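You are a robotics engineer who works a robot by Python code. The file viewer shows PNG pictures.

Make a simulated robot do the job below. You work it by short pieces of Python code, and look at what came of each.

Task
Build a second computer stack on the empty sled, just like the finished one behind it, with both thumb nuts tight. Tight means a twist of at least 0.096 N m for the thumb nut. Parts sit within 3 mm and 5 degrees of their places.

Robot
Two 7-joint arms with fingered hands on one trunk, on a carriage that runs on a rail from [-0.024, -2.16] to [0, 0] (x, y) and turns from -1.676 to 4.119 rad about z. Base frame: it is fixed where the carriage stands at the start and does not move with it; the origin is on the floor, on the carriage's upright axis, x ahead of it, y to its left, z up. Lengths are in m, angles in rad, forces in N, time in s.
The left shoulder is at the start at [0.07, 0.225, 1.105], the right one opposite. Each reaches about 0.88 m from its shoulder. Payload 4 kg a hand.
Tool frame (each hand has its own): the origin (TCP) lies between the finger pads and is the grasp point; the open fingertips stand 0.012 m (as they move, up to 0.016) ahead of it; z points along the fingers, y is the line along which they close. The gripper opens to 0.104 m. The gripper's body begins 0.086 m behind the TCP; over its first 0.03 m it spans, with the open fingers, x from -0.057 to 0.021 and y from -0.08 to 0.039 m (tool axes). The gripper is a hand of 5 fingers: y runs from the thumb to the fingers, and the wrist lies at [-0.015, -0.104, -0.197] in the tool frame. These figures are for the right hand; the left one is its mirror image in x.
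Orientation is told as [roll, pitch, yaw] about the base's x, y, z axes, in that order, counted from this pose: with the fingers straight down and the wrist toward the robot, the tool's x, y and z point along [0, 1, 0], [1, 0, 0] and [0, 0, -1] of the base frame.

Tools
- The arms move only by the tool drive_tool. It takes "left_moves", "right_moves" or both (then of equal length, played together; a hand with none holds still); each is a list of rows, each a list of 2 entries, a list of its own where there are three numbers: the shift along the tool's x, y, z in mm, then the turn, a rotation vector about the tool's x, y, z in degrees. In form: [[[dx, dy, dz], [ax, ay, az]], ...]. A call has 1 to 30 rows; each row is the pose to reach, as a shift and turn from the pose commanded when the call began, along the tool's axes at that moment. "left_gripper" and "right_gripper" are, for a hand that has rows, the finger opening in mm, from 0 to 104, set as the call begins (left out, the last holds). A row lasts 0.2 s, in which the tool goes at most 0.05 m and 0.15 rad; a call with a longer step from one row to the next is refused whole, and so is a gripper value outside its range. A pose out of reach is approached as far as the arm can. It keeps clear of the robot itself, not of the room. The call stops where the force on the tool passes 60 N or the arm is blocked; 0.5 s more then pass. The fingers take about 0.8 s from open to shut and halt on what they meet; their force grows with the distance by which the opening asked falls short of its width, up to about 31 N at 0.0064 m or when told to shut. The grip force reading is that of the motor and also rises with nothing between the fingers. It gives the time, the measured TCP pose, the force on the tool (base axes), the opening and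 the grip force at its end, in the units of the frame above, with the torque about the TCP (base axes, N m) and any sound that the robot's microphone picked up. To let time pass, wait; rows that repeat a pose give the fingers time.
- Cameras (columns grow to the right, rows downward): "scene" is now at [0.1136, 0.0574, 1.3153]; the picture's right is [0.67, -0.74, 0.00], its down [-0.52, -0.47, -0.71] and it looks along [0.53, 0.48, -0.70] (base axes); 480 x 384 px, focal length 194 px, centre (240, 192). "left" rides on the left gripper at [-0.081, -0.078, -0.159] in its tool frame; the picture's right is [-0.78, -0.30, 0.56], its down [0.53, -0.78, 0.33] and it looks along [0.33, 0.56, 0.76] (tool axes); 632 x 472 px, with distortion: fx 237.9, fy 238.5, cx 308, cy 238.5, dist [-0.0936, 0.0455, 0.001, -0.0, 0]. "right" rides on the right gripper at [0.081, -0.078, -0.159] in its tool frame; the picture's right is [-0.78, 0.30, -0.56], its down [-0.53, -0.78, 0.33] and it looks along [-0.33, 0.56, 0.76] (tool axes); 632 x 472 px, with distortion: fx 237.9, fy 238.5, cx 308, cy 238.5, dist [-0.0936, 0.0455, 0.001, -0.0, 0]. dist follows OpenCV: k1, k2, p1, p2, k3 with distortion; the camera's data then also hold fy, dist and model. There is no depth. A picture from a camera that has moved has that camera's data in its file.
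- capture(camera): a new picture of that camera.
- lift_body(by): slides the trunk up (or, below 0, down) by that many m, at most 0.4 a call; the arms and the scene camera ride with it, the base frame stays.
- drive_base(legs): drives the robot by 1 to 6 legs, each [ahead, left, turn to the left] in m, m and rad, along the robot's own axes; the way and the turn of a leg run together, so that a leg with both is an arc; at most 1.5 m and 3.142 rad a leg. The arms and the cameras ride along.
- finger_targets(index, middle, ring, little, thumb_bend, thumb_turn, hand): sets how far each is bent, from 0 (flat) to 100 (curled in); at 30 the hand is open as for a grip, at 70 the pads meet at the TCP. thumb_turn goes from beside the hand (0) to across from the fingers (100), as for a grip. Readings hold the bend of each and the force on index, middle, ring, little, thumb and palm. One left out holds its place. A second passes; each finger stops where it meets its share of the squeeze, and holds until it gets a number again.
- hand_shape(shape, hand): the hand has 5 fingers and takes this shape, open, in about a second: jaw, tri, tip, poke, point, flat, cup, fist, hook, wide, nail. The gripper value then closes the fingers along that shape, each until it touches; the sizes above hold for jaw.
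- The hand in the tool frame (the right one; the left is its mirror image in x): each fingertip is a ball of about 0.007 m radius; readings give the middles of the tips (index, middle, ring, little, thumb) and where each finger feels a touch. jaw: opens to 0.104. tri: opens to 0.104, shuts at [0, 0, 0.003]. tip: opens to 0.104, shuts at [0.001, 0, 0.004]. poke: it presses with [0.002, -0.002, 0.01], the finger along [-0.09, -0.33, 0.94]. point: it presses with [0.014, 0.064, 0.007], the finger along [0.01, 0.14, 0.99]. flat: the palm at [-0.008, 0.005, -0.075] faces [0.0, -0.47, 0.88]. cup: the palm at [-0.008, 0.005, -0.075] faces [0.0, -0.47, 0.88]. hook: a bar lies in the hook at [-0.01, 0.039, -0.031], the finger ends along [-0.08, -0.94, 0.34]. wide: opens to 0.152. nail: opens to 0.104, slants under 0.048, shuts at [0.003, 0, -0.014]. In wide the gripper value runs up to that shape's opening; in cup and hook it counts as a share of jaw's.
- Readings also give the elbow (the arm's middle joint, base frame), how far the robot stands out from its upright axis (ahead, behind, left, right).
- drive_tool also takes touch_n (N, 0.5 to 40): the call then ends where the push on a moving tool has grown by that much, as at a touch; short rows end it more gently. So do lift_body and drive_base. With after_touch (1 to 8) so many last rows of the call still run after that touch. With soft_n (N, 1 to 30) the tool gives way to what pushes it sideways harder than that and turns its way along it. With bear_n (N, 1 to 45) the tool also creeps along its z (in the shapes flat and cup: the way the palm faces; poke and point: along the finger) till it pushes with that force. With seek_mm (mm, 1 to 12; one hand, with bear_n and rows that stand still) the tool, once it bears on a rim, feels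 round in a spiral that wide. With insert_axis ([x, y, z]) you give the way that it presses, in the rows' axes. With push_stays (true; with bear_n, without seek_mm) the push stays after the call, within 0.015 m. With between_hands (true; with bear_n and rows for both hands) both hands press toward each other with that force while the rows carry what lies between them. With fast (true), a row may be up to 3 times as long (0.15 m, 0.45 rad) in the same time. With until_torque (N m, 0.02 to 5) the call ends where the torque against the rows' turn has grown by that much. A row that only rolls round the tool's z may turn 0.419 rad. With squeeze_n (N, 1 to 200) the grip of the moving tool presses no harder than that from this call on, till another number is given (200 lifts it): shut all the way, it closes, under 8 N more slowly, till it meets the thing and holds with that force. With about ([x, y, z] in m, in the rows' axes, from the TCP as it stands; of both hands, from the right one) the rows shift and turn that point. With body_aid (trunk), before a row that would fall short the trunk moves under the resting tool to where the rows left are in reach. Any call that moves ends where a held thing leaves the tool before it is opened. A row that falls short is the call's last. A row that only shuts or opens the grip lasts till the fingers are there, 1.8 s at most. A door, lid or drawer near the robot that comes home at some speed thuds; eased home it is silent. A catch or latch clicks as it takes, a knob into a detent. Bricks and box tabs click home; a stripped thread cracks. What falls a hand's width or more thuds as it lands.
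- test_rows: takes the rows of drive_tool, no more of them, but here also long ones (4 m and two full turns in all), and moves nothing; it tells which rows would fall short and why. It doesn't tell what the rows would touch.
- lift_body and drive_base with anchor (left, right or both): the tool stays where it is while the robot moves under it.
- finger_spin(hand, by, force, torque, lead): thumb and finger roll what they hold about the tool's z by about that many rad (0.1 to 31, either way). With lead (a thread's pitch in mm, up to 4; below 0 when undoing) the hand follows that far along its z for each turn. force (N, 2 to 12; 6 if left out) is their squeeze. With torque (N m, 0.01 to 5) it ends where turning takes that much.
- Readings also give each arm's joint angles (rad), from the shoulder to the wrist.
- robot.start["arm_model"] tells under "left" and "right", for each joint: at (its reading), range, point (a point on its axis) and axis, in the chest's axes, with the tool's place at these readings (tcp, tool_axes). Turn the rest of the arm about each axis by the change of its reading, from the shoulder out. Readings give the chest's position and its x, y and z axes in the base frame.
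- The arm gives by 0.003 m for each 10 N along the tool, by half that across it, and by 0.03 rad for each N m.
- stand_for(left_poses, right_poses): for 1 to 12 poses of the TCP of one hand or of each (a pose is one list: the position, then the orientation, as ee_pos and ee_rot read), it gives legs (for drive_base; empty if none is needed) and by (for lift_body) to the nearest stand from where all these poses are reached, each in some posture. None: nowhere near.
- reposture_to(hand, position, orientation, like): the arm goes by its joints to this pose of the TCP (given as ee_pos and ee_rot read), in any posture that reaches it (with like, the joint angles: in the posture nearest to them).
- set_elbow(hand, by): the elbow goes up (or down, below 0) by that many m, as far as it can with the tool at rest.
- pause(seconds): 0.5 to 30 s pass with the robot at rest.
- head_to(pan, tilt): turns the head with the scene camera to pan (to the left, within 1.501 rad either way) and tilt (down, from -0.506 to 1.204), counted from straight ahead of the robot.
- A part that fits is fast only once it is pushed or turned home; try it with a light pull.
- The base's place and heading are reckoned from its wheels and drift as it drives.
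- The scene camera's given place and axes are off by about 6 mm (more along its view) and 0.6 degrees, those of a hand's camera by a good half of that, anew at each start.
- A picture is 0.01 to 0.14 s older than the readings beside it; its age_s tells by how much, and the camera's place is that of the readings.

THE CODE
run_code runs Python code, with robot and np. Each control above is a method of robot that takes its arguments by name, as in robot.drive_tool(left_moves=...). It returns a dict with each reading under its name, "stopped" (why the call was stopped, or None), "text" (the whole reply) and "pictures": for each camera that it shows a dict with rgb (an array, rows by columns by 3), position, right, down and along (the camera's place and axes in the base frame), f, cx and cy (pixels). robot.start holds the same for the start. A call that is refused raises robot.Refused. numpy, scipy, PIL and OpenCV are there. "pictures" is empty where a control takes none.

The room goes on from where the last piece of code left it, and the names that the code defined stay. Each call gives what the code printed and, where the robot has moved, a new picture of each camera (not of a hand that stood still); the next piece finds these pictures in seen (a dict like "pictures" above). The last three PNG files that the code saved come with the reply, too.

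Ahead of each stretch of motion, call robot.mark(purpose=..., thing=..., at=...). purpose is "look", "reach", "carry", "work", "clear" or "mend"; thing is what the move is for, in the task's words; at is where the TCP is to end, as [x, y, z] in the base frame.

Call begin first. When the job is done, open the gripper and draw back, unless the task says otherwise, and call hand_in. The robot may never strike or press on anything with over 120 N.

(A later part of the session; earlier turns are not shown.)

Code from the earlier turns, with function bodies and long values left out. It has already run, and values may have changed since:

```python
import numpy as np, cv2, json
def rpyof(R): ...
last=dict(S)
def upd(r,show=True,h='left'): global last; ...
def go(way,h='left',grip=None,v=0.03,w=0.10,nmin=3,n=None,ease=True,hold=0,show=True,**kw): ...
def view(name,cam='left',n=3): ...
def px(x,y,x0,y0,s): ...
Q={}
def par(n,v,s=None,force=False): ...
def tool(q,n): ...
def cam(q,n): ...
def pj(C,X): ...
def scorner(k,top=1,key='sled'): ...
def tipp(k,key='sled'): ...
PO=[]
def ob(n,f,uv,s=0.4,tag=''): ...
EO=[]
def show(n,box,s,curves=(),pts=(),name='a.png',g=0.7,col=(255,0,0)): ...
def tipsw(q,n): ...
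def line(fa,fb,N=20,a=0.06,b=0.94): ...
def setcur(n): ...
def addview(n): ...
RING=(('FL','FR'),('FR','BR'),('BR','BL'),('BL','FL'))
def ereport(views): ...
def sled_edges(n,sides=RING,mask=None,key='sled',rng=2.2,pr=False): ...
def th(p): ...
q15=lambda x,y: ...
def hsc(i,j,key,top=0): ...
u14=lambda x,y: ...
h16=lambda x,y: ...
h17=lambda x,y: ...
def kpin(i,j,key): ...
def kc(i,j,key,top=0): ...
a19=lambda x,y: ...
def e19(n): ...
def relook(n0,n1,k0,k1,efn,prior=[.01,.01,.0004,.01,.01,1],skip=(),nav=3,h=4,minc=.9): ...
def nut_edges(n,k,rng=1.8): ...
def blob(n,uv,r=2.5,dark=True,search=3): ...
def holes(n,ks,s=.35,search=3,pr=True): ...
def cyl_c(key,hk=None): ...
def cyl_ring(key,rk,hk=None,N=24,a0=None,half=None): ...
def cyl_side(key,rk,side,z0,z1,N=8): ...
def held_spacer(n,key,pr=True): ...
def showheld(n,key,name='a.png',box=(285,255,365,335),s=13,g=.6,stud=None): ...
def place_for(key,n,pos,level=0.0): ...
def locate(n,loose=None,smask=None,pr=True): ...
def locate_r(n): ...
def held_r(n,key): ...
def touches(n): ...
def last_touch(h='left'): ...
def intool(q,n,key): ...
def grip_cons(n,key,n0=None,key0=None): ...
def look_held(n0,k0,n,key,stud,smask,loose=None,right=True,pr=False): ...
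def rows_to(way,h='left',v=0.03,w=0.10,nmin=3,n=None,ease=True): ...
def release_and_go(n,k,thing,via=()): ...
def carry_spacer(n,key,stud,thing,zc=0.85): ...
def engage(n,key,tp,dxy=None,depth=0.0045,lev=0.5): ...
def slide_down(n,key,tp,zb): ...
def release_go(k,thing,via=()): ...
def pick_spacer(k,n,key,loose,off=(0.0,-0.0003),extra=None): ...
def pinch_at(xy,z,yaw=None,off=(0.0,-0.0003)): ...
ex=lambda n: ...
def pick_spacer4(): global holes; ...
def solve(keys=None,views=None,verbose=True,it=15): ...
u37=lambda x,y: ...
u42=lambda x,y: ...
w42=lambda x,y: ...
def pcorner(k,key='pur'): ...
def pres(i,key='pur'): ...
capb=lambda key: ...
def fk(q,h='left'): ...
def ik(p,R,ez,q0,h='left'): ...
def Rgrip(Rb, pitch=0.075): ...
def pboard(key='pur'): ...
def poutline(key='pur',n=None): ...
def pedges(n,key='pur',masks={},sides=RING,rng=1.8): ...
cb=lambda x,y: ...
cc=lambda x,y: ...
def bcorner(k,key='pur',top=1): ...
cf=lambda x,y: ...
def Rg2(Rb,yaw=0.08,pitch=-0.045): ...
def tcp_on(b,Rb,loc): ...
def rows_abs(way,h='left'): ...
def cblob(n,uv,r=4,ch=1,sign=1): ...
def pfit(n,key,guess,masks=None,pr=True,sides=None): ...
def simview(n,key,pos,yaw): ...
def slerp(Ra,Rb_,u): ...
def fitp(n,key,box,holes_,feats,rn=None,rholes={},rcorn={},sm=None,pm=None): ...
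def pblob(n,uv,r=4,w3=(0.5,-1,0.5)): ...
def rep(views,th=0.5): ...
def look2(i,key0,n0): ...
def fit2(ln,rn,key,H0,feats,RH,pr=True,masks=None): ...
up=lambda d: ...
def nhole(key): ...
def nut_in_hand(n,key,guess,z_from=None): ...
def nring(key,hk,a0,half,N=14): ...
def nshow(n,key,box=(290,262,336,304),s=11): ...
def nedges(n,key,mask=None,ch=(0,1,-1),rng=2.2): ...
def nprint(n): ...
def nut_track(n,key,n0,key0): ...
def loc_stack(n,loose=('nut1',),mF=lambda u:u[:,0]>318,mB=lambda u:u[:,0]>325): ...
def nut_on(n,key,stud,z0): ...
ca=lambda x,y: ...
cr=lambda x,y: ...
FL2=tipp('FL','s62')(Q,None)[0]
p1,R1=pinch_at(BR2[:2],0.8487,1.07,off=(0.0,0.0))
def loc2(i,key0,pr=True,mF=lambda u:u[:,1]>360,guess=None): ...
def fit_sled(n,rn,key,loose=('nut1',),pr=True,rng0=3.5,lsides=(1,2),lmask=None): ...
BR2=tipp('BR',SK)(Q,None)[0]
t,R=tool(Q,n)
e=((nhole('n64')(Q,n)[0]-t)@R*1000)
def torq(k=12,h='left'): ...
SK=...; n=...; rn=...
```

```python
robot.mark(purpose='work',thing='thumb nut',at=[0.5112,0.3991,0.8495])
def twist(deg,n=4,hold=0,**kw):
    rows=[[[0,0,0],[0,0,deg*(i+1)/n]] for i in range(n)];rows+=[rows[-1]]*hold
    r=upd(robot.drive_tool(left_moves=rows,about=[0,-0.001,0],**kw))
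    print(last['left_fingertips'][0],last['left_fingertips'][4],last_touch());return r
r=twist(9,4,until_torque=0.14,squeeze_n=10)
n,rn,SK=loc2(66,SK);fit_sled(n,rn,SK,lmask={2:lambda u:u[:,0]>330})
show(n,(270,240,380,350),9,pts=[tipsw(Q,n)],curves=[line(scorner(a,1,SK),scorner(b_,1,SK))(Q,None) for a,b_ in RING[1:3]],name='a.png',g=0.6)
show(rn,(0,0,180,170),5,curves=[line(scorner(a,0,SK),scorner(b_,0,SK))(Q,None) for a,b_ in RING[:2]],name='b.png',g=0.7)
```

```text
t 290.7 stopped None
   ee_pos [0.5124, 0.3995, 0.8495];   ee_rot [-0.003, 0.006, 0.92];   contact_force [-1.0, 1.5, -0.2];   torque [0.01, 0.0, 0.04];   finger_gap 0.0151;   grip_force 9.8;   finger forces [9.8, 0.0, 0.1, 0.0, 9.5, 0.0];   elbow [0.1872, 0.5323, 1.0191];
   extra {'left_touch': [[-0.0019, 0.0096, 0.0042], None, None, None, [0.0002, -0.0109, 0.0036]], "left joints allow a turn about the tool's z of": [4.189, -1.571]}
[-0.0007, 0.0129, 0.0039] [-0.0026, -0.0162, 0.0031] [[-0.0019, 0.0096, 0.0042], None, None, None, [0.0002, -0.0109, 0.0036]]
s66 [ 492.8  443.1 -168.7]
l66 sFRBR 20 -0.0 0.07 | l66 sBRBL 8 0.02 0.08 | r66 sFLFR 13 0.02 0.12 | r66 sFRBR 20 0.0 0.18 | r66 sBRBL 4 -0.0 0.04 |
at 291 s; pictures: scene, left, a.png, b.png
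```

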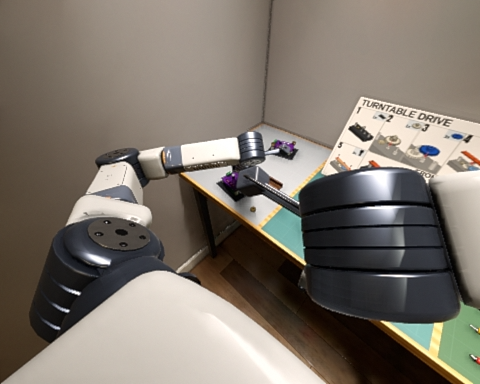

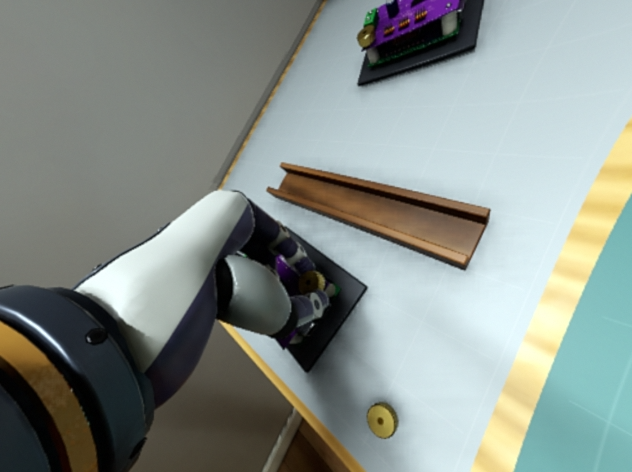

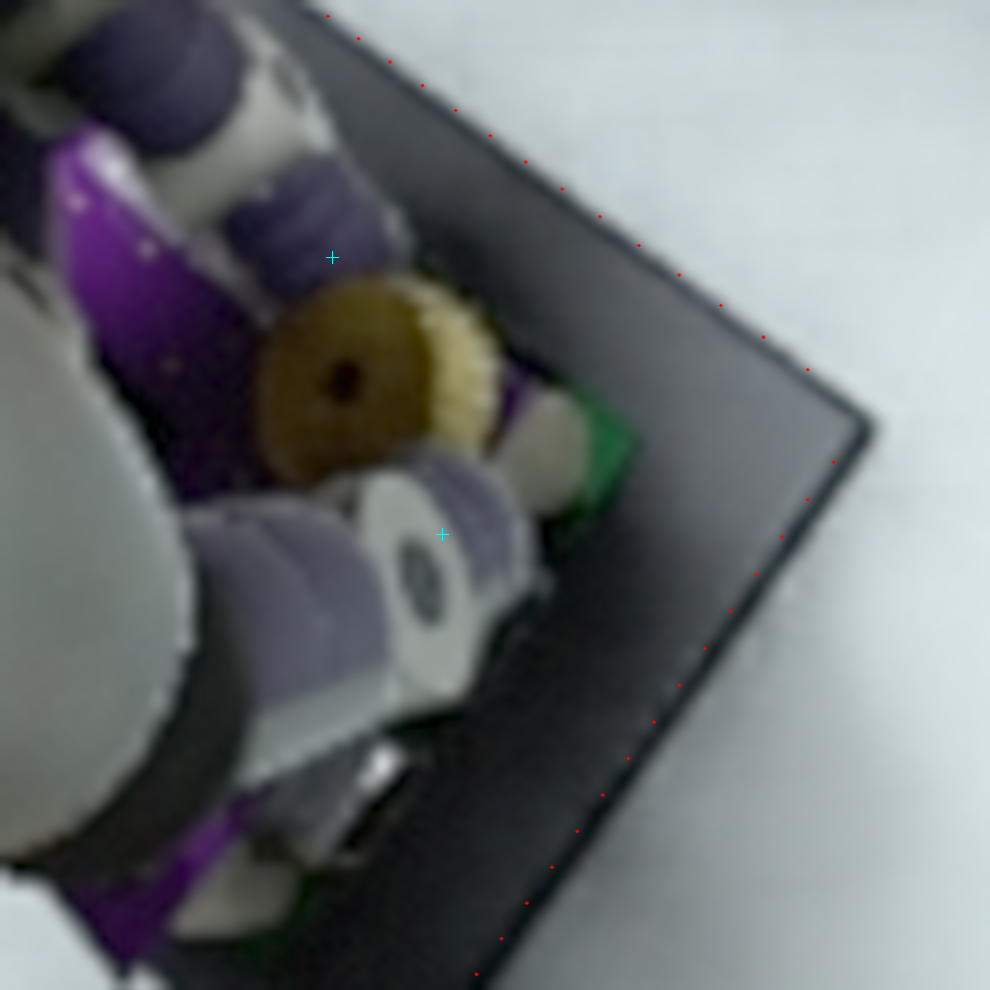

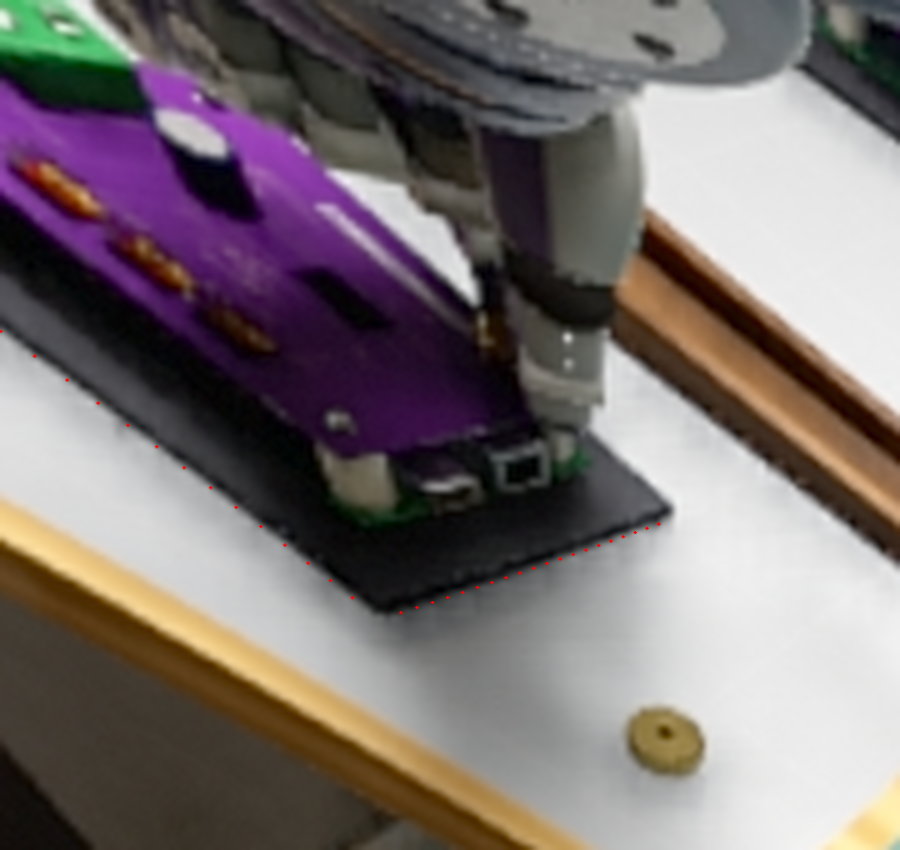

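```python
def twist(deg,n=4,hold=0,about=(0,0.004,0),**kw):
    rows=[[[0,0,0],[0,0,deg*(i+1)/n]] for i in range(n)];rows+=[rows[-1]]*hold
    r=upd(robot.drive_tool(left_moves=rows,about=list(about),**kw))
    print(last['left_fingertips'][0],last['left_fingertips'][4],last_touch());return r
def status(i,lmask={2:lambda u:u[:,0]>330},stud='BR',loose=('nut1',),lsides=(1,2)):
    global n,rn,SK
    n,rn,SK=loc2(i,SK);fit_sled(n,rn,SK,lmask=lmask,loose=loose,lsides=lsides)
    t,R=tool(Q,n);s=tipp(stud,SK)(Q,None)[0];print('stud in tool',((s-t)@R*1000).round(1),'tcp',t.round(4),rpyof(R),'F tool',(np.array(last['left_contact_force'])@R).round(1))
    show(n,(270,240,380,350),9,pts=[tipsw(Q,n)],curves=[line(scorner(a,1,SK),scorner(b_,1,SK))(Q,None) for a,b_ in RING[1:3]],name='a.png',g=0.6)
    show(rn,(0,0,180,170),5,curves=[line(scorner(a,0,SK),scorner(b_,0,SK))(Q,None) for a,b_ in RING[:2]],name='b.png',g=0.7)
r=twist(13,4,about=(0,0.006,0),until_torque=0.12)
status(67)
```

```text
t 292.0 stopped None
   ee_pos [0.5122, 0.3997, 0.8493];   ee_rot [-0.011, 0.007, 0.685];   contact_force [0.6, 0.0, 0.7];   torque [-0.03, -0.01, 0.06];   finger_gap 0.0153;   grip_force 10.2;   finger forces [9.1, 0.0, 0.0, 0.0, 8.5, 0.0];   elbow [0.164, 0.5425, 1.0383];
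   extra {'left_touch': [[0.0005, 0.0092, 0.0037], None, None, None, [-0.0013, -0.0111, 0.0027]], "left joints allow a turn about the tool's z of": [4.014, -1.745]}
[-0.0007, 0.0129, 0.0039] [-0.0012, -0.0164, 0.0022] [[0.0005, 0.0092, 0.0037], None, None, None, [-0.0013, -0.0111, 0.0027]]
s67 [ 492.8  443.1 -168.5]
l67 sFRBR 20 -0.0 0.12 | l67 sBRBL 6 0.01 0.13 | r67 sFLFR 13 0.01 0.1 | r67 sFRBR 20 0.01 0.15 | r67 sBRBL 4 0.01 0.04 | 
stud in tool [-0.2 -0.   5.8] tcp [0.5115 0.3997 0.8497] [-0.0111  0.0067  0.6842] F tool [-0.4  0.5 -0.7]
at 292 s; pictures: scene, left, a.png, b.png
```

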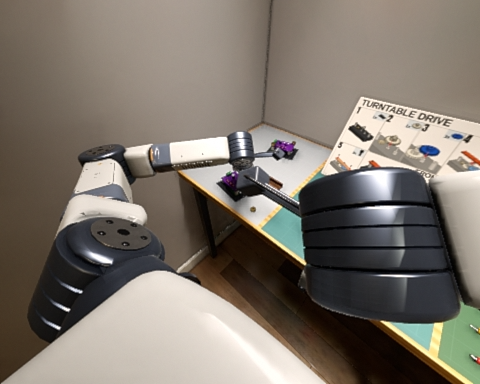

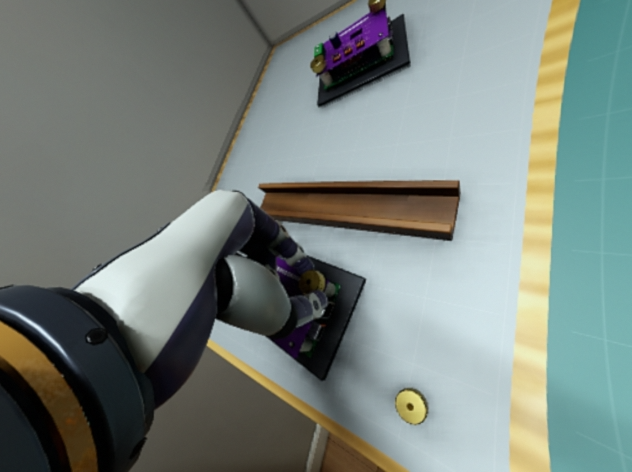

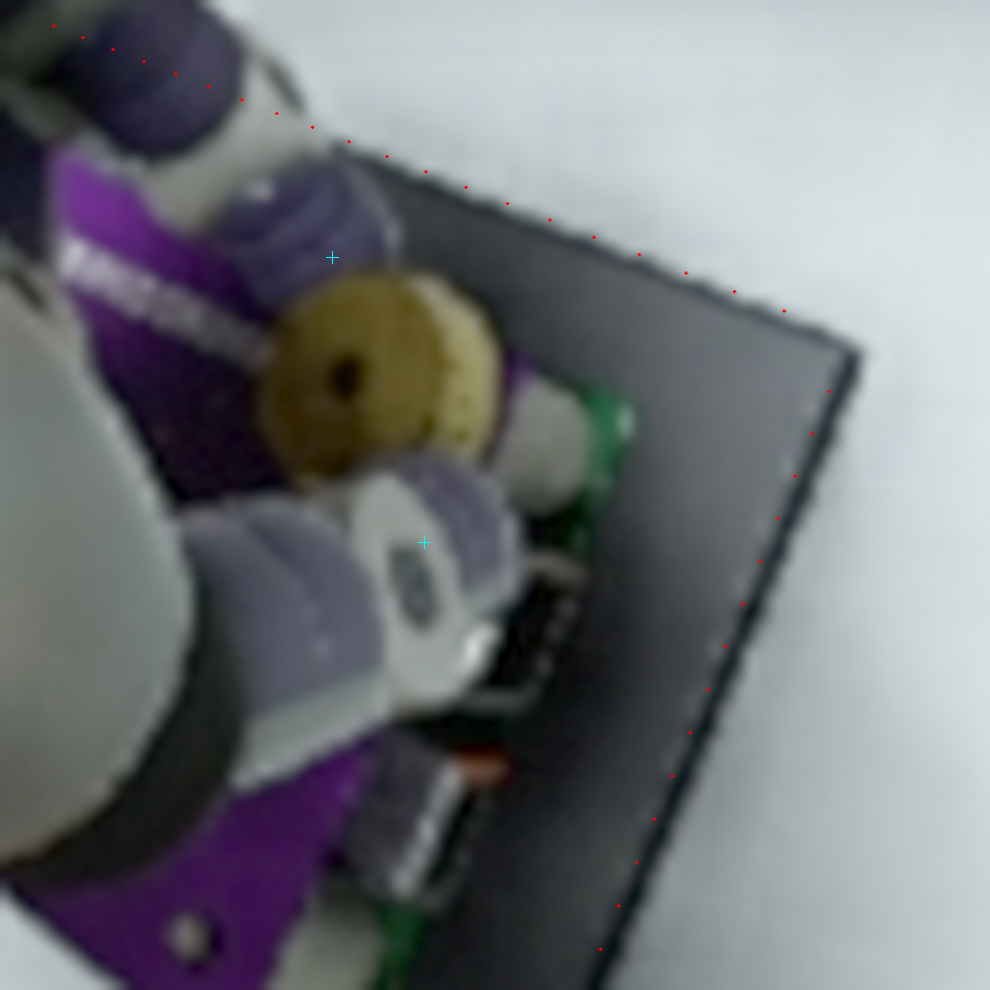

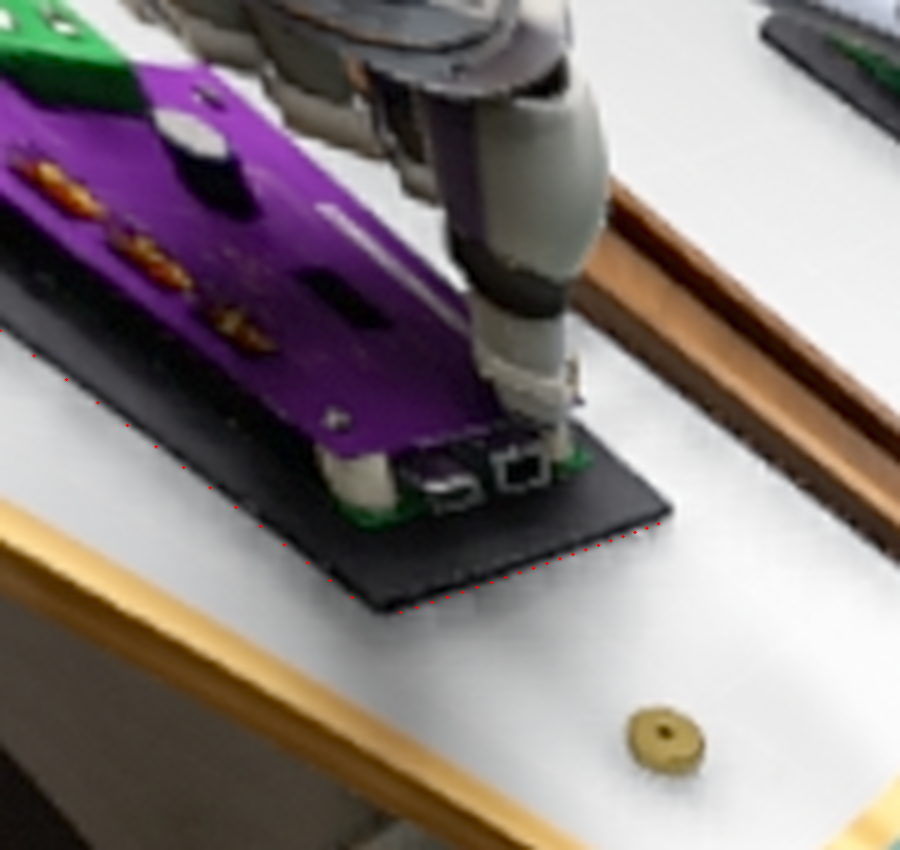

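```python
r=twist(30,6,about=(0,0.001,0),until_torque=0.11)
status(68,lmask={2:lambda u:u[:,0]>322})
print(last['left_joint angles'])
```

```text
t 293.7 stopped None
   ee_pos [0.5124, 0.4022, 0.8473];   ee_rot [-0.002, 0.001, 0.167];   contact_force [-0.5, 4.2, 0.1];   torque [0.0, 0.0, 0.01];   finger_gap 0.0137;   grip_force 9.9;   finger forces [7.5, 0.0, 0.0, 0.0, 6.5, 0.0];   elbow [0.1272, 0.5564, 1.0689];
   extra {'left_touch': [[-0.0035, 0.007, 0.0036], None, None, None, [-0.0005, -0.0094, 0.0022]], "left joints allow a turn about the tool's z of": [3.491, -2.269]}
[-0.0016, 0.0115, 0.0047] [0.0028, -0.0123, 0.0021] [[-0.0035, 0.007, 0.0036], None, None, None, [-0.0005, -0.0094, 0.0022]]
s68 [ 493.5  439.6 -207.4]
l68 sFRBR 20 -0.01 0.11 | l68 sBRBL 6 -0.01 0.2 | r68 sFLFR 14 -0.02 0.08 | r68 sFRBR 20 0.03 0.14 | r68 sBRBL 4 -0.05 0.08 | 
stud in tool [-6.4 -2.   4.2] tcp [0.5116 0.4019 0.848 ] [-0.0028  0.0014  0.1678] F tool [ 4.2  0.2 -0.1]
[0.74, 1.401, -0.869, 2.021, 0.922, -1.065, 0.887]
at 294 s; pictures: scene, left, a.png, b.png
```

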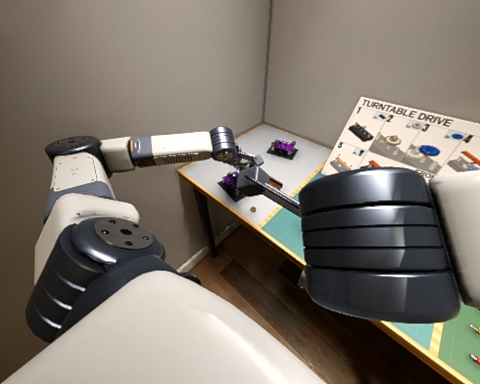

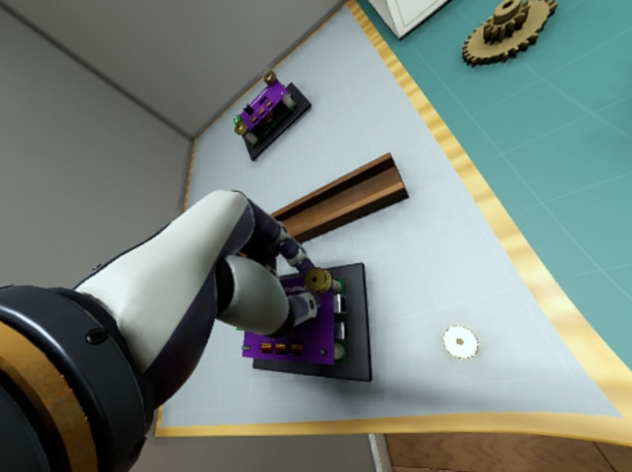

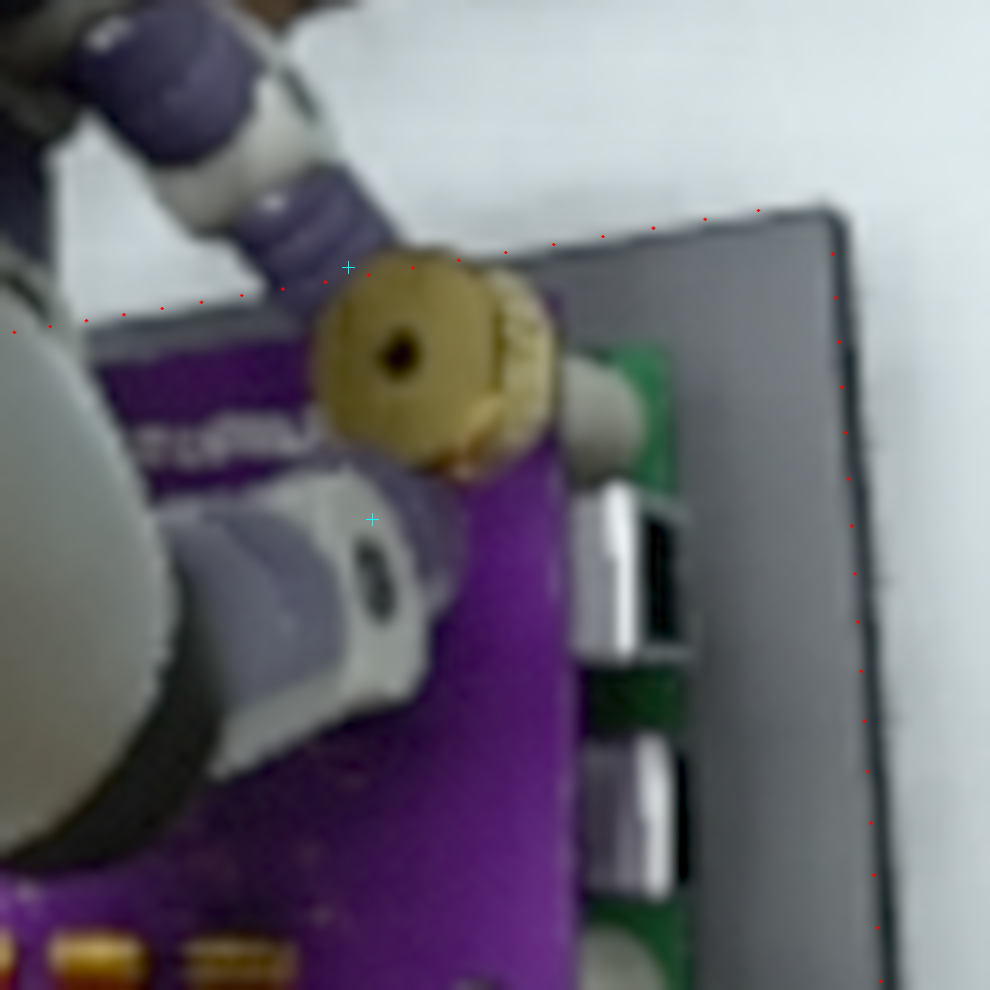

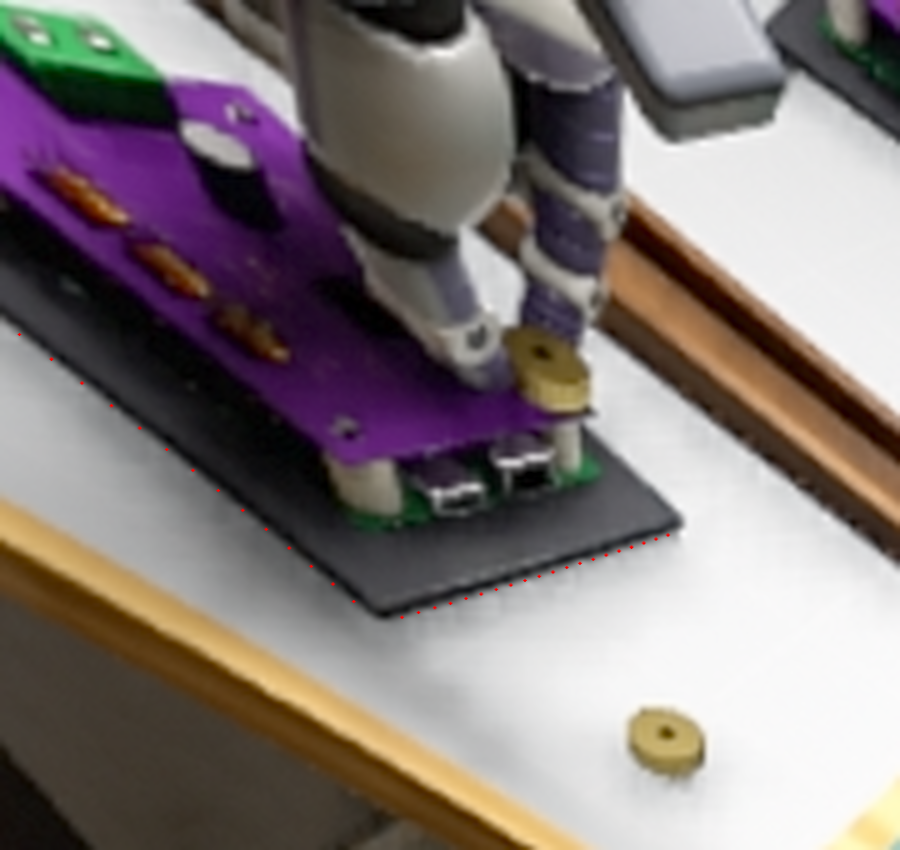

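```python
setcur('l68');t,R=tool(Q,'l68')
BR2=tipp('BR',SK)(Q,None)[0];print(BR2)
robot.mark(purpose='mend',thing='thumb nut',at=[float(BR2[0]),float(BR2[1]),0.8497])
p1,R1=pinch_at(BR2[:2],0.8545,0.80,off=(0.0,0.0))
r=go([(t+[0,-0.0005,0.002],slerp(R,R1,0.05)),(p1,R1)],grip=34,n=9)
upd(robot.hand_shape(shape='tri',hand='left'))
status(69)
BR2=tipp('BR',SK)(Q,None)[0];nut_on(n,'n69',BR2,0.8367)
print(last['left_fingertips'],last['left_joint angles'])
```

```text
[0.5106 0.3952 0.8439]
t 295.9 stopped None
   ee_pos [0.5093, 0.3946, 0.8562];   ee_rot [-0.007, 0.007, 0.797];   contact_force [0.4, -0.1, -0.3];   torque [0.04, -0.02, 0.01];   finger_gap 0.0356;   grip_force 0.0;   finger forces [0.0, 0.0, 0.0, 0.1, 0.0, 0.0];   elbow [0.182, 0.537, 1.0292];
   extra {"left joints allow a turn about the tool's z of": [4.189, -1.571]}
t 296.8 stopped None
   ee_pos [0.5095, 0.3945, 0.8562];   ee_rot [-0.007, 0.007, 0.797];   contact_force [-0.3, 0.2, -0.8];   torque [0.01, -0.02, -0.01];   finger_gap 0.0932;   grip_force 0.1;   finger forces [0.0, 0.0, 0.1, 0.0, 0.0, 0.0];   elbow [0.182, 0.537, 1.0292];
s69 [ 493.9  440.1 -207.9]
l69 sFRBR 12 -0.0 0.09 | l69 sBRBL 7 0.0 0.1 | r69 sFLFR 14 -0.01 0.09 | r69 sFRBR 16 -0.03 0.27 | r69 sBRBL 3 -0.13 0.05 | 
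stud in tool [ 1.1  2.1 12. ] tcp [0.5103 0.3936 0.8559] [-0.0061  0.0077  0.7961] F tool [ 0.4 -0.1  0.8]
hole [-0.2   0.55] 6.3 res [ 0.11 -0.36] nut [510.8 395.8 836.7] tcp [510.3 393.6 855.9] [-0.0061  0.0077  0.7961]
[[-0.0084, 0.0579, 0.0027], [0.0109, 0.0544, 0.0042], [0.0244, -0.007, -0.055], [0.0368, -0.008, -0.0621], [-0.0007, -0.0588, 0.0001]] [0.841, 1.201, -0.897, 2.051, 0.705, -1.627, 1.503]
at 297 s; pictures: scene, left, a.png, b.png
```

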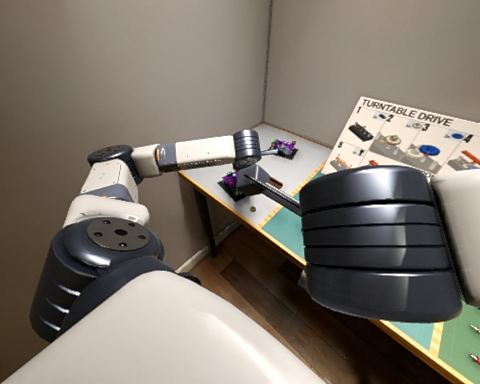

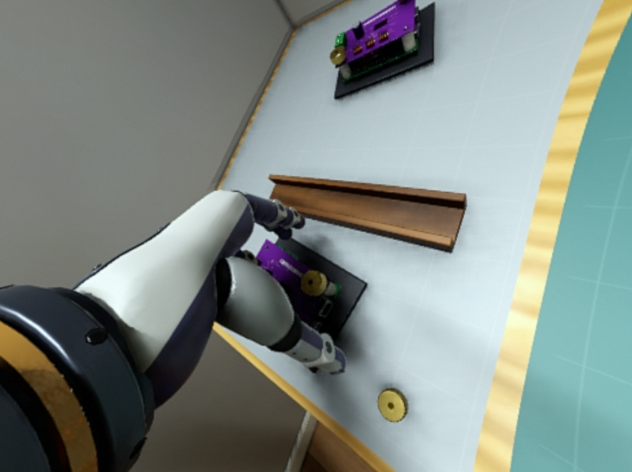

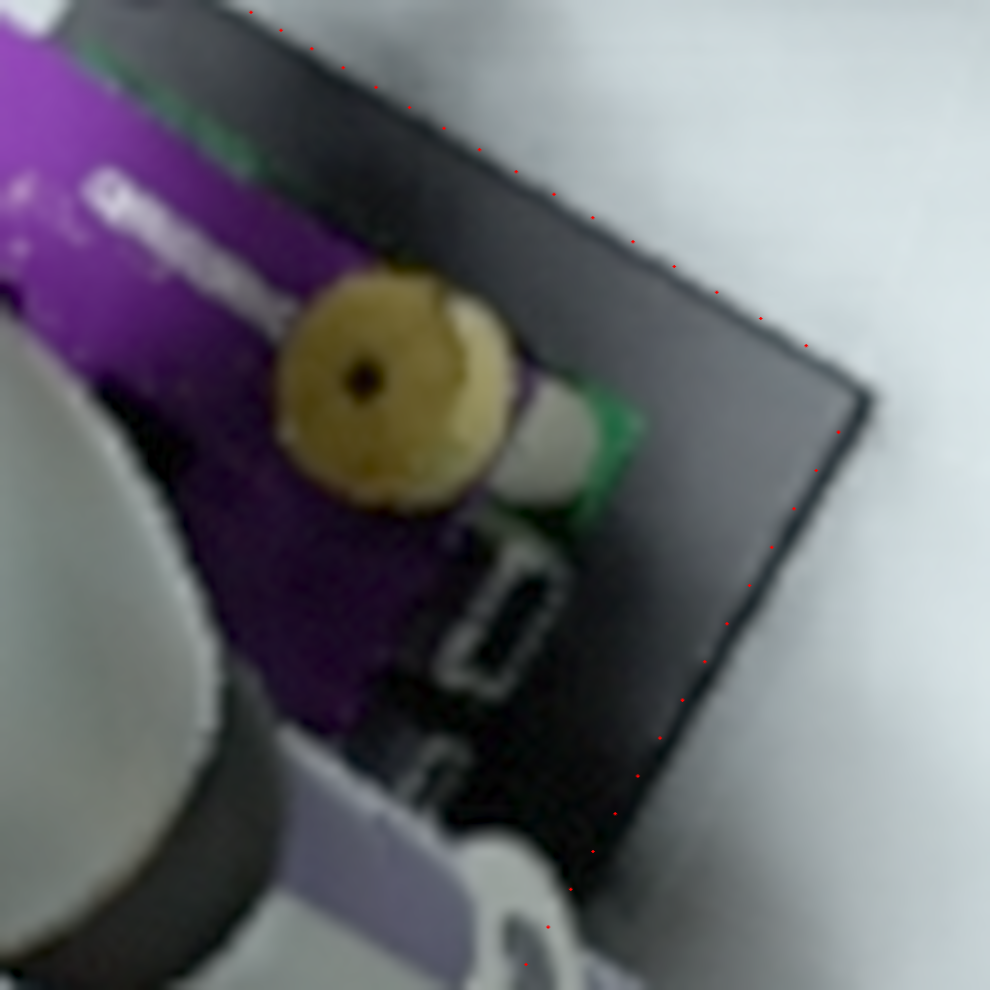

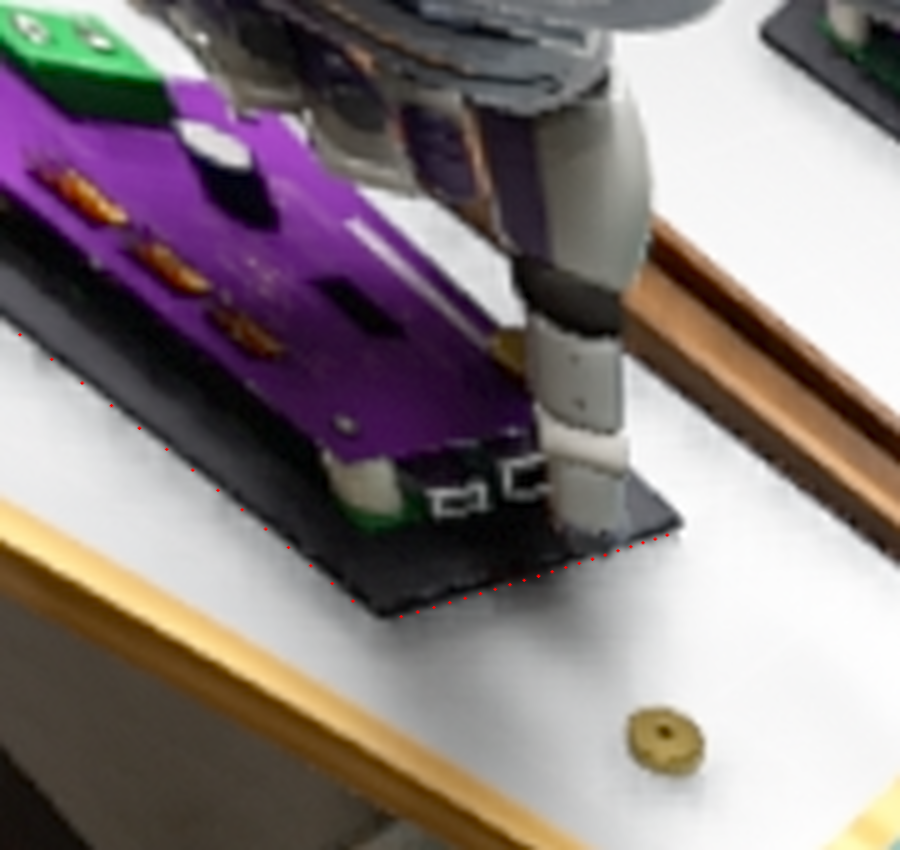

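```python
setcur('l69');t,R=tool(Q,'l69')
N2=(BR2[:2]+Q['n69'][:2])/2
p1,R1=pinch_at(N2,0.8500,0.80,off=(0.0002,0.0007))
r=go([(p1,R1)],grip=28,n=5,hold=1)
status(70);print(last['left_fingertips'],last_touch())
BR2=tipp('BR',SK)(Q,None)[0];nut_on(n,'n70',BR2,0.8367);t,R=tool(Q,n);e=((nhole('n70')(Q,n)[0]-t)@R*1000);print('nut in tool',e.round(1))
```

```text
t 298.7 stopped None
   ee_pos [0.5104, 0.3945, 0.8489];   ee_rot [0.002, -0.003, 0.797];   contact_force [-0.1, -0.2, -0.2];   torque [0.01, 0.02, 0.0];   finger_gap 0.0285;   grip_force 0.1;   finger forces [0.1, 0.0, 0.1, 0.0, 0.0, 0.0];   elbow [0.1812, 0.5331, 1.0259];
   extra {"left joints allow a turn about the tool's z of": [4.189, -1.571]}
s70 [ 493.7  440.2 -204.9]
l70 sFRBR 19 -0.0 0.08 | l70 sBRBL 7 0.01 0.14 | r70 sFLFR 14 -0.0 0.09 | r70 sFRBR 20 0.0 0.15 | r70 sBRBL 4 -0.04 0.11 | 
stud in tool [0.8 1.4 5.7] tcp [0.5105 0.3943 0.8496] [ 0.0014 -0.0021  0.7961] F tool [-0.1 -0.2  0.2]
[[-0.0094, 0.0176, 0.0029], [0.0092, 0.0189, 0.0032], [0.0251, -0.0068, -0.0571], [0.0363, -0.0088, -0.0637], [-0.0005, -0.018, 0.0013]] None
hole [-0.1   0.45] 4.8 res [ 0.09 -0.27] nut [510.8 395.9 836.6] tcp [510.5 394.3 849.6] [ 0.0014 -0.0021  0.7961]
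nut in tool [0.9 1.3 0.4]
at 299 s; pictures: scene, left, a.png, b.png
```

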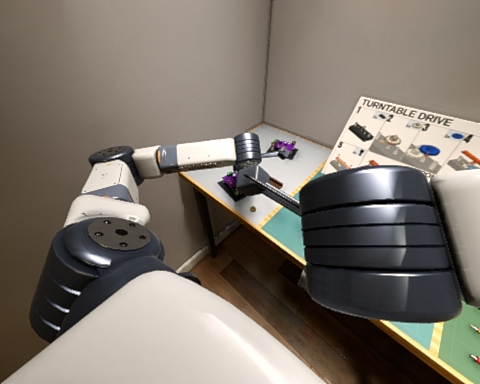

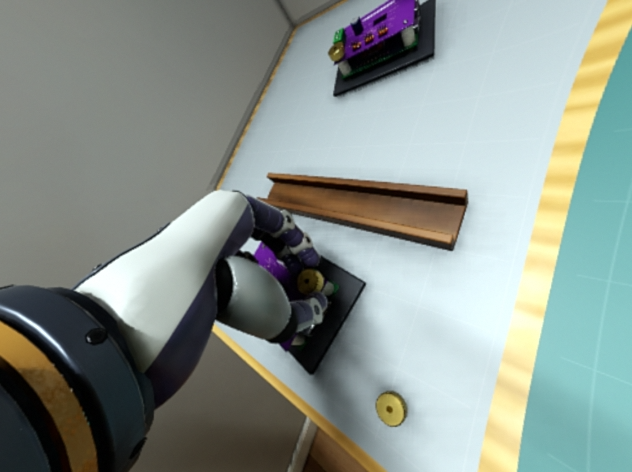

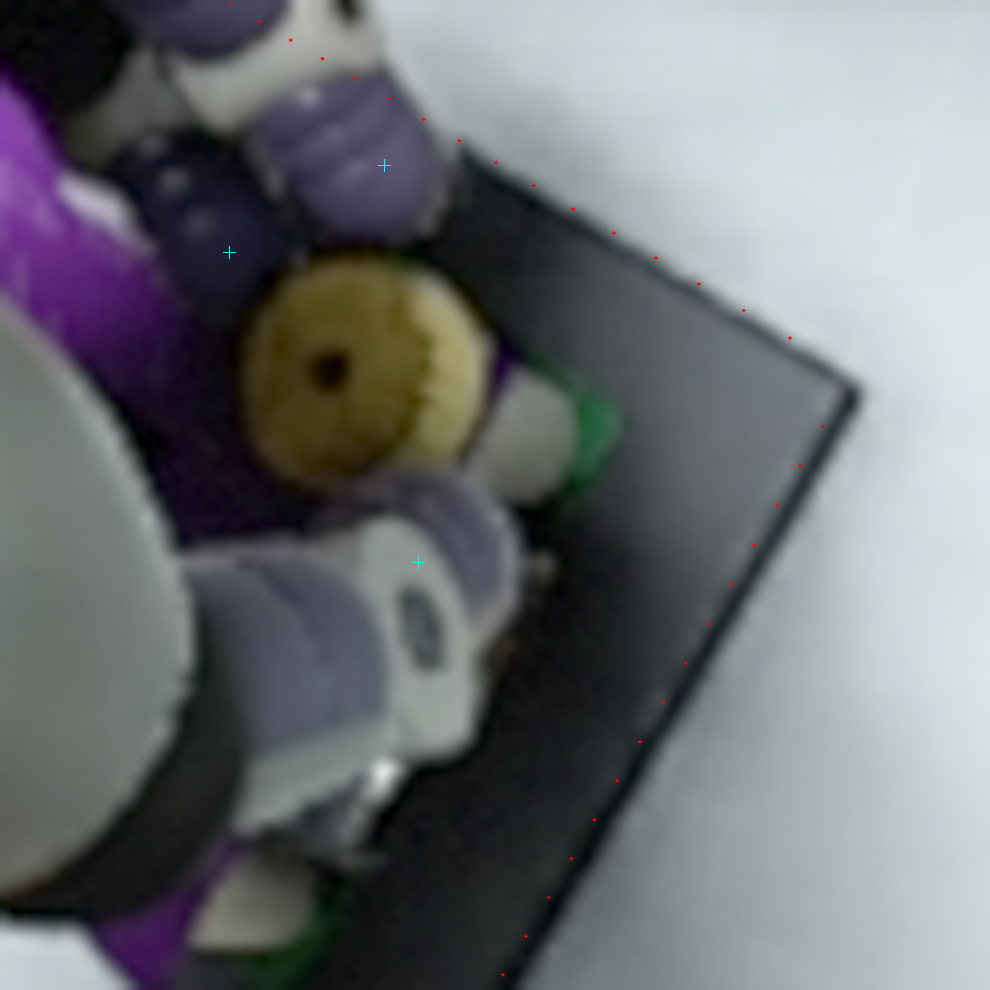

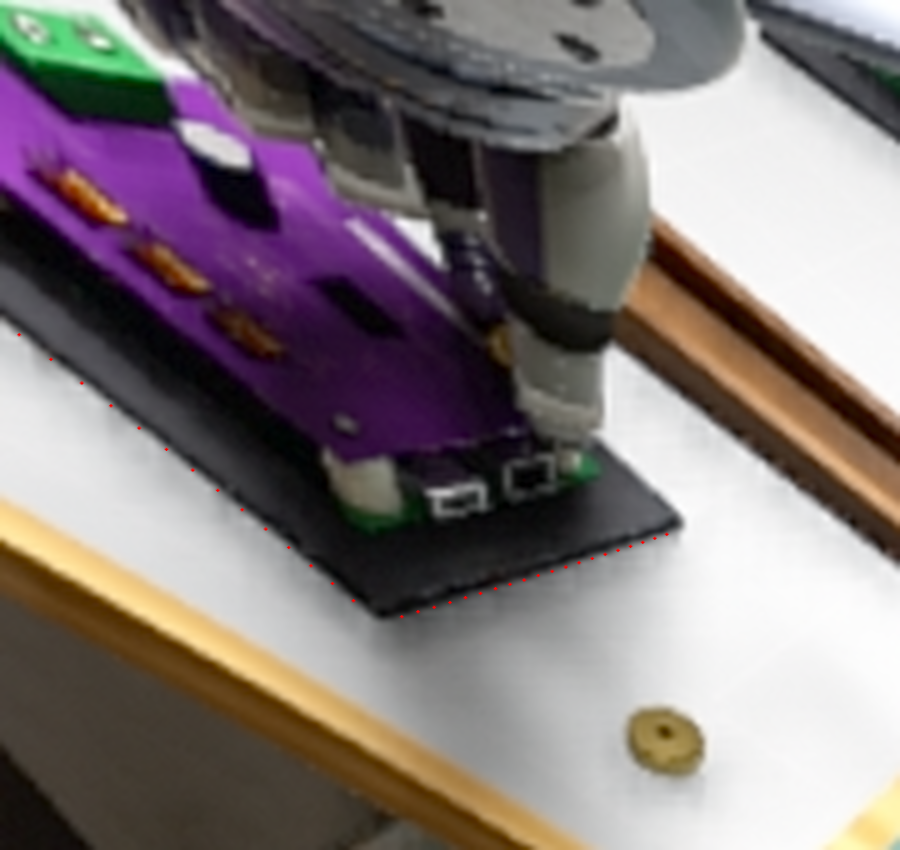

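```python
r=upd(robot.drive_tool(left_moves=[[[0.6,0.4,0.5],[0,0,0]]]*2,left_gripper=0,squeeze_n=7.5))
print(last['left_fingertips'],last_touch())
r=upd(robot.drive_tool(left_moves=[[[0,0,0],[0,0,0]]]*3,squeeze_n=14))
print(last['left_fingertips'],last_touch())
status(71)
```

```text
t 300.2 stopped None
   ee_pos [0.5111, 0.3955, 0.8505];   ee_rot [0.002, -0.003, 0.797];   contact_force [0.2, 0.9, 0.6];   torque [0.0, 0.04, 0.0];   finger_gap 0.0119;   grip_force 5.1;   finger forces [3.4, 2.1, 0.0, 0.0, 3.6, 0.1];   elbow [0.1823, 0.5348, 1.0279];
   extra {'left_touch': [[-0.005, 0.0077, 0.004], [0.0041, 0.0067, 0.0044], None, None, [-0.0005, -0.0116, 0.0027]], "left joints allow a turn about the tool's z of": [4.189, -1.571]}
[[-0.0089, 0.0117, 0.0055], [0.0091, 0.0106, 0.0038], [0.0252, -0.0068, -0.0591], [0.0362, -0.0087, -0.0649], [0.0004, -0.0172, 0.0034]] [[-0.005, 0.0077, 0.004], [0.0041, 0.0067, 0.0044], None, None, [-0.0005, -0.0116, 0.0027]]
t 301.1 stopped None
   ee_pos [0.5109, 0.3953, 0.8501];   ee_rot [0.002, -0.003, 0.795];   contact_force [-0.7, -0.1, -0.2];   torque [0.02, -0.01, -0.06];   finger_gap 0.0132;   grip_force 9.4;   finger forces [5.7, 3.0, 0.1, 0.0, 8.3, 0.0];   elbow [0.1823, 0.5348, 1.0279];
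   extra {'left_mean force': [0.53, 0.7, -0.36], 'left_touch': [[-0.0058, 0.0067, 0.0038], [0.0051, 0.0076, 0.0037], None, None, [-0.001, -0.0112, 0.0022]], 'right_mean force': [-0.04, -0.12, 0.18], "left joints allow a turn about the tool's z of": [4.189, -1.571]}
[[-0.0088, 0.0101, 0.0037], [0.0093, 0.0096, 0.0032], [0.0256, -0.0057, -0.0652], [0.0371, -0.0063, -0.0696], [0.0007, -0.0155, 0.002]] [[-0.0058, 0.0067, 0.0038], [0.0051, 0.0076, 0.0037], None, None, [-0.001, -0.0112, 0.0022]]
s71 [ 494.   440.2 -206.8]
l71 sFRBR 20 -0.0 0.11 | l71 sBRBL 7 0.0 0.13 | r71 sFLFR 14 -0.01 0.11 | r71 sFRBR 20 0.0 0.15 | r71 sBRBL 4 -0.08 0.12 | 
stud in tool [-0.1  0.4  5.7] tcp [0.5108 0.3956 0.8496] [ 0.0018 -0.0019  0.7942] F tool [ 0.4 -0.6  0.2]
at 301 s; pictures: scene, left, a.png, b.png
```

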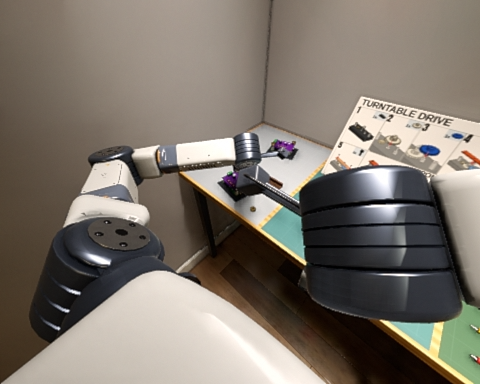

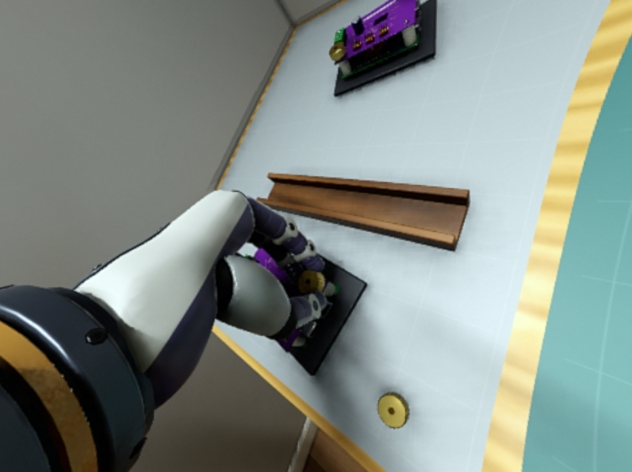

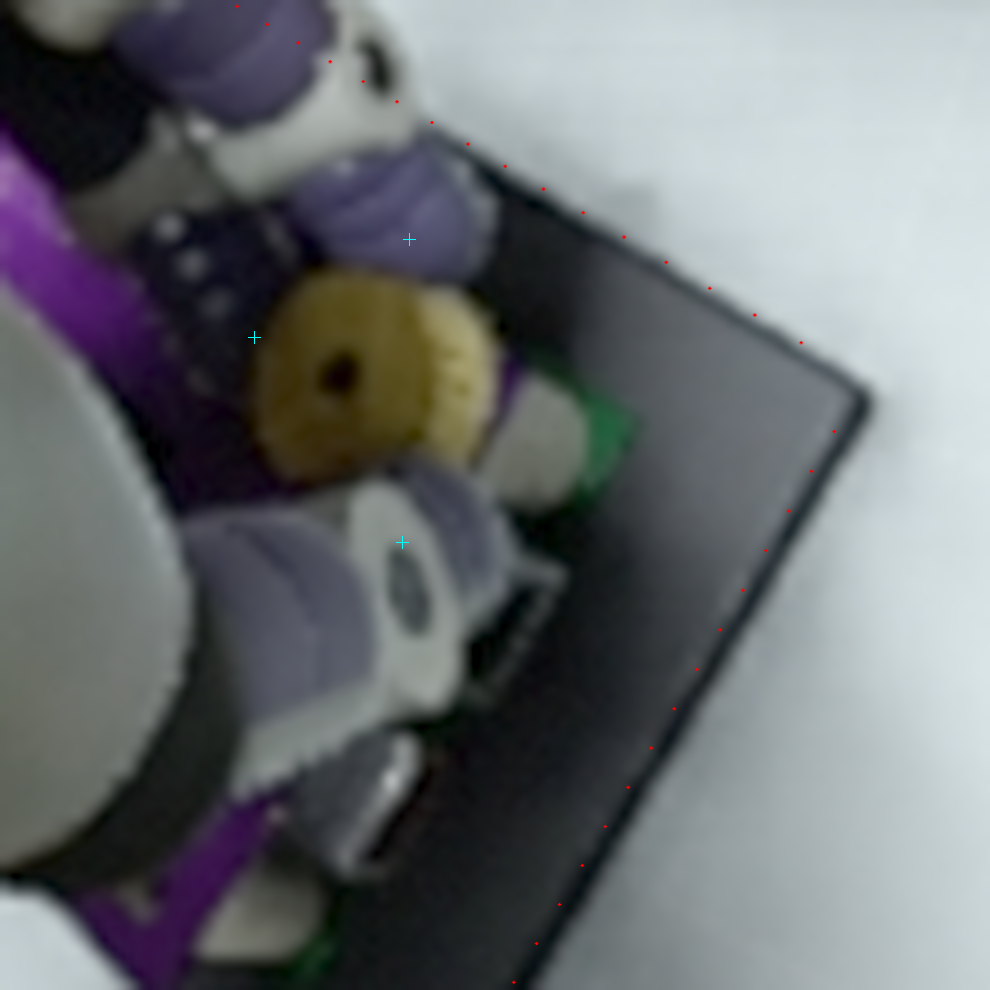

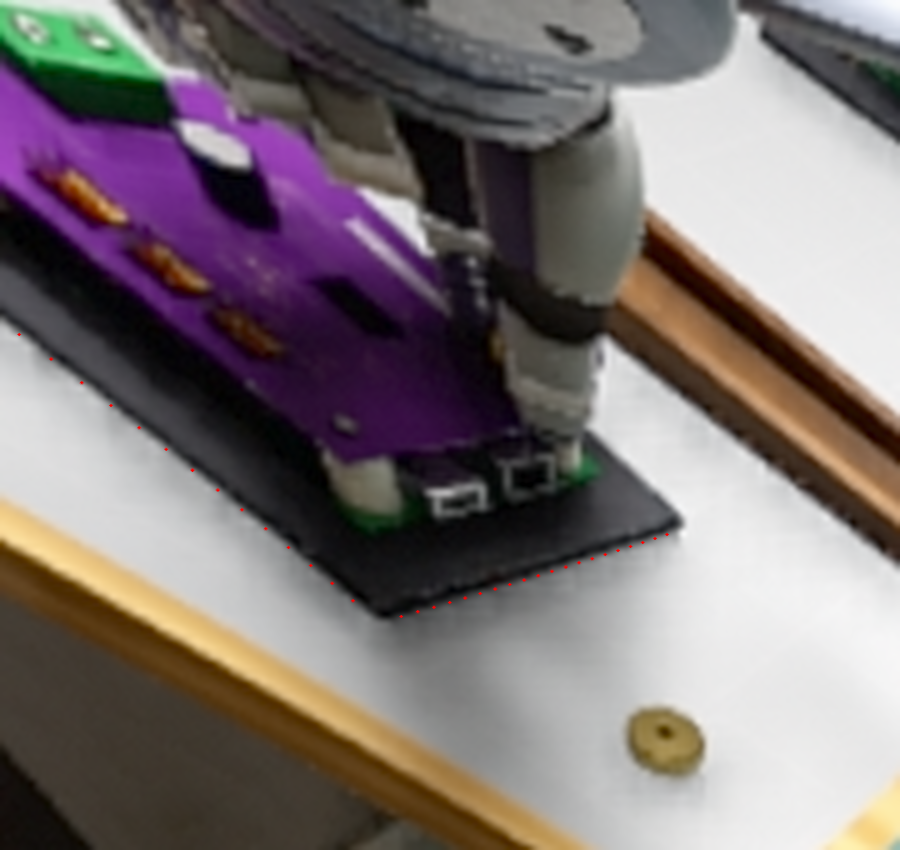

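```python
robot.mark(purpose='work',thing='thumb nut',at=[0.5108,0.3956,0.8496])
def twist(deg,n=4,hold=0,pre=0,about=(0,0.0,0),shift=(0,0,0),**kw):
    rows=[[[0,0,0],[0,0,0]]]*pre+[[[s*(i+1)/n for s in shift],[0,0,deg*(i+1)/n]] for i in range(n)];rows+=[rows[-1]]*hold
    r=upd(robot.drive_tool(left_moves=rows,about=list(about),**kw))
    print(last['left_fingertips'][:2],last['left_fingertips'][4]);return r
r=twist(12,4,pre=2,until_torque=0.14,squeeze_n=20,left_gripper=0)
status(72)
```

```text
t 302.8 stopped None
   ee_pos [0.5106, 0.395, 0.8502];   ee_rot [0.004, -0.006, 0.588];   contact_force [2.1, 1.5, 0.5];   torque [0.02, -0.04, 0.0];   finger_gap 0.0088;   grip_force 14.2;   finger forces [16.3, 13.5, 0.0, 0.1, 17.3, 0.0];   elbow [0.1589, 0.5423, 1.0417];
   extra {'left_touch': [[-0.0048, 0.0084, 0.0051], [0.0064, 0.0068, 0.0023], None, None, [-0.001, -0.0098, 0.0029]], "left joints allow a turn about the tool's z of": [4.014, -1.745]}
[[-0.009, 0.0125, 0.0055], [0.0105, 0.0085, 0.0028]] [-0.0013, -0.0153, 0.0032]
s72 [ 494.1  440.2 -206.7]
l72 sFRBR 20 -0.0 0.12 | l72 sBRBL 5 -0.02 0.1 | r72 sFLFR 13 -0.0 0.09 | r72 sFRBR 20 0.0 0.13 | r72 sBRBL 4 0.02 0.12 | 
stud in tool [0.1 0.9 5.7] tcp [0.5105 0.3952 0.8495] [ 0.0038 -0.0062  0.588 ] F tool [ 0.1  2.6 -0.5]
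at 303 s; pictures: scene, left, a.png, b.png
```

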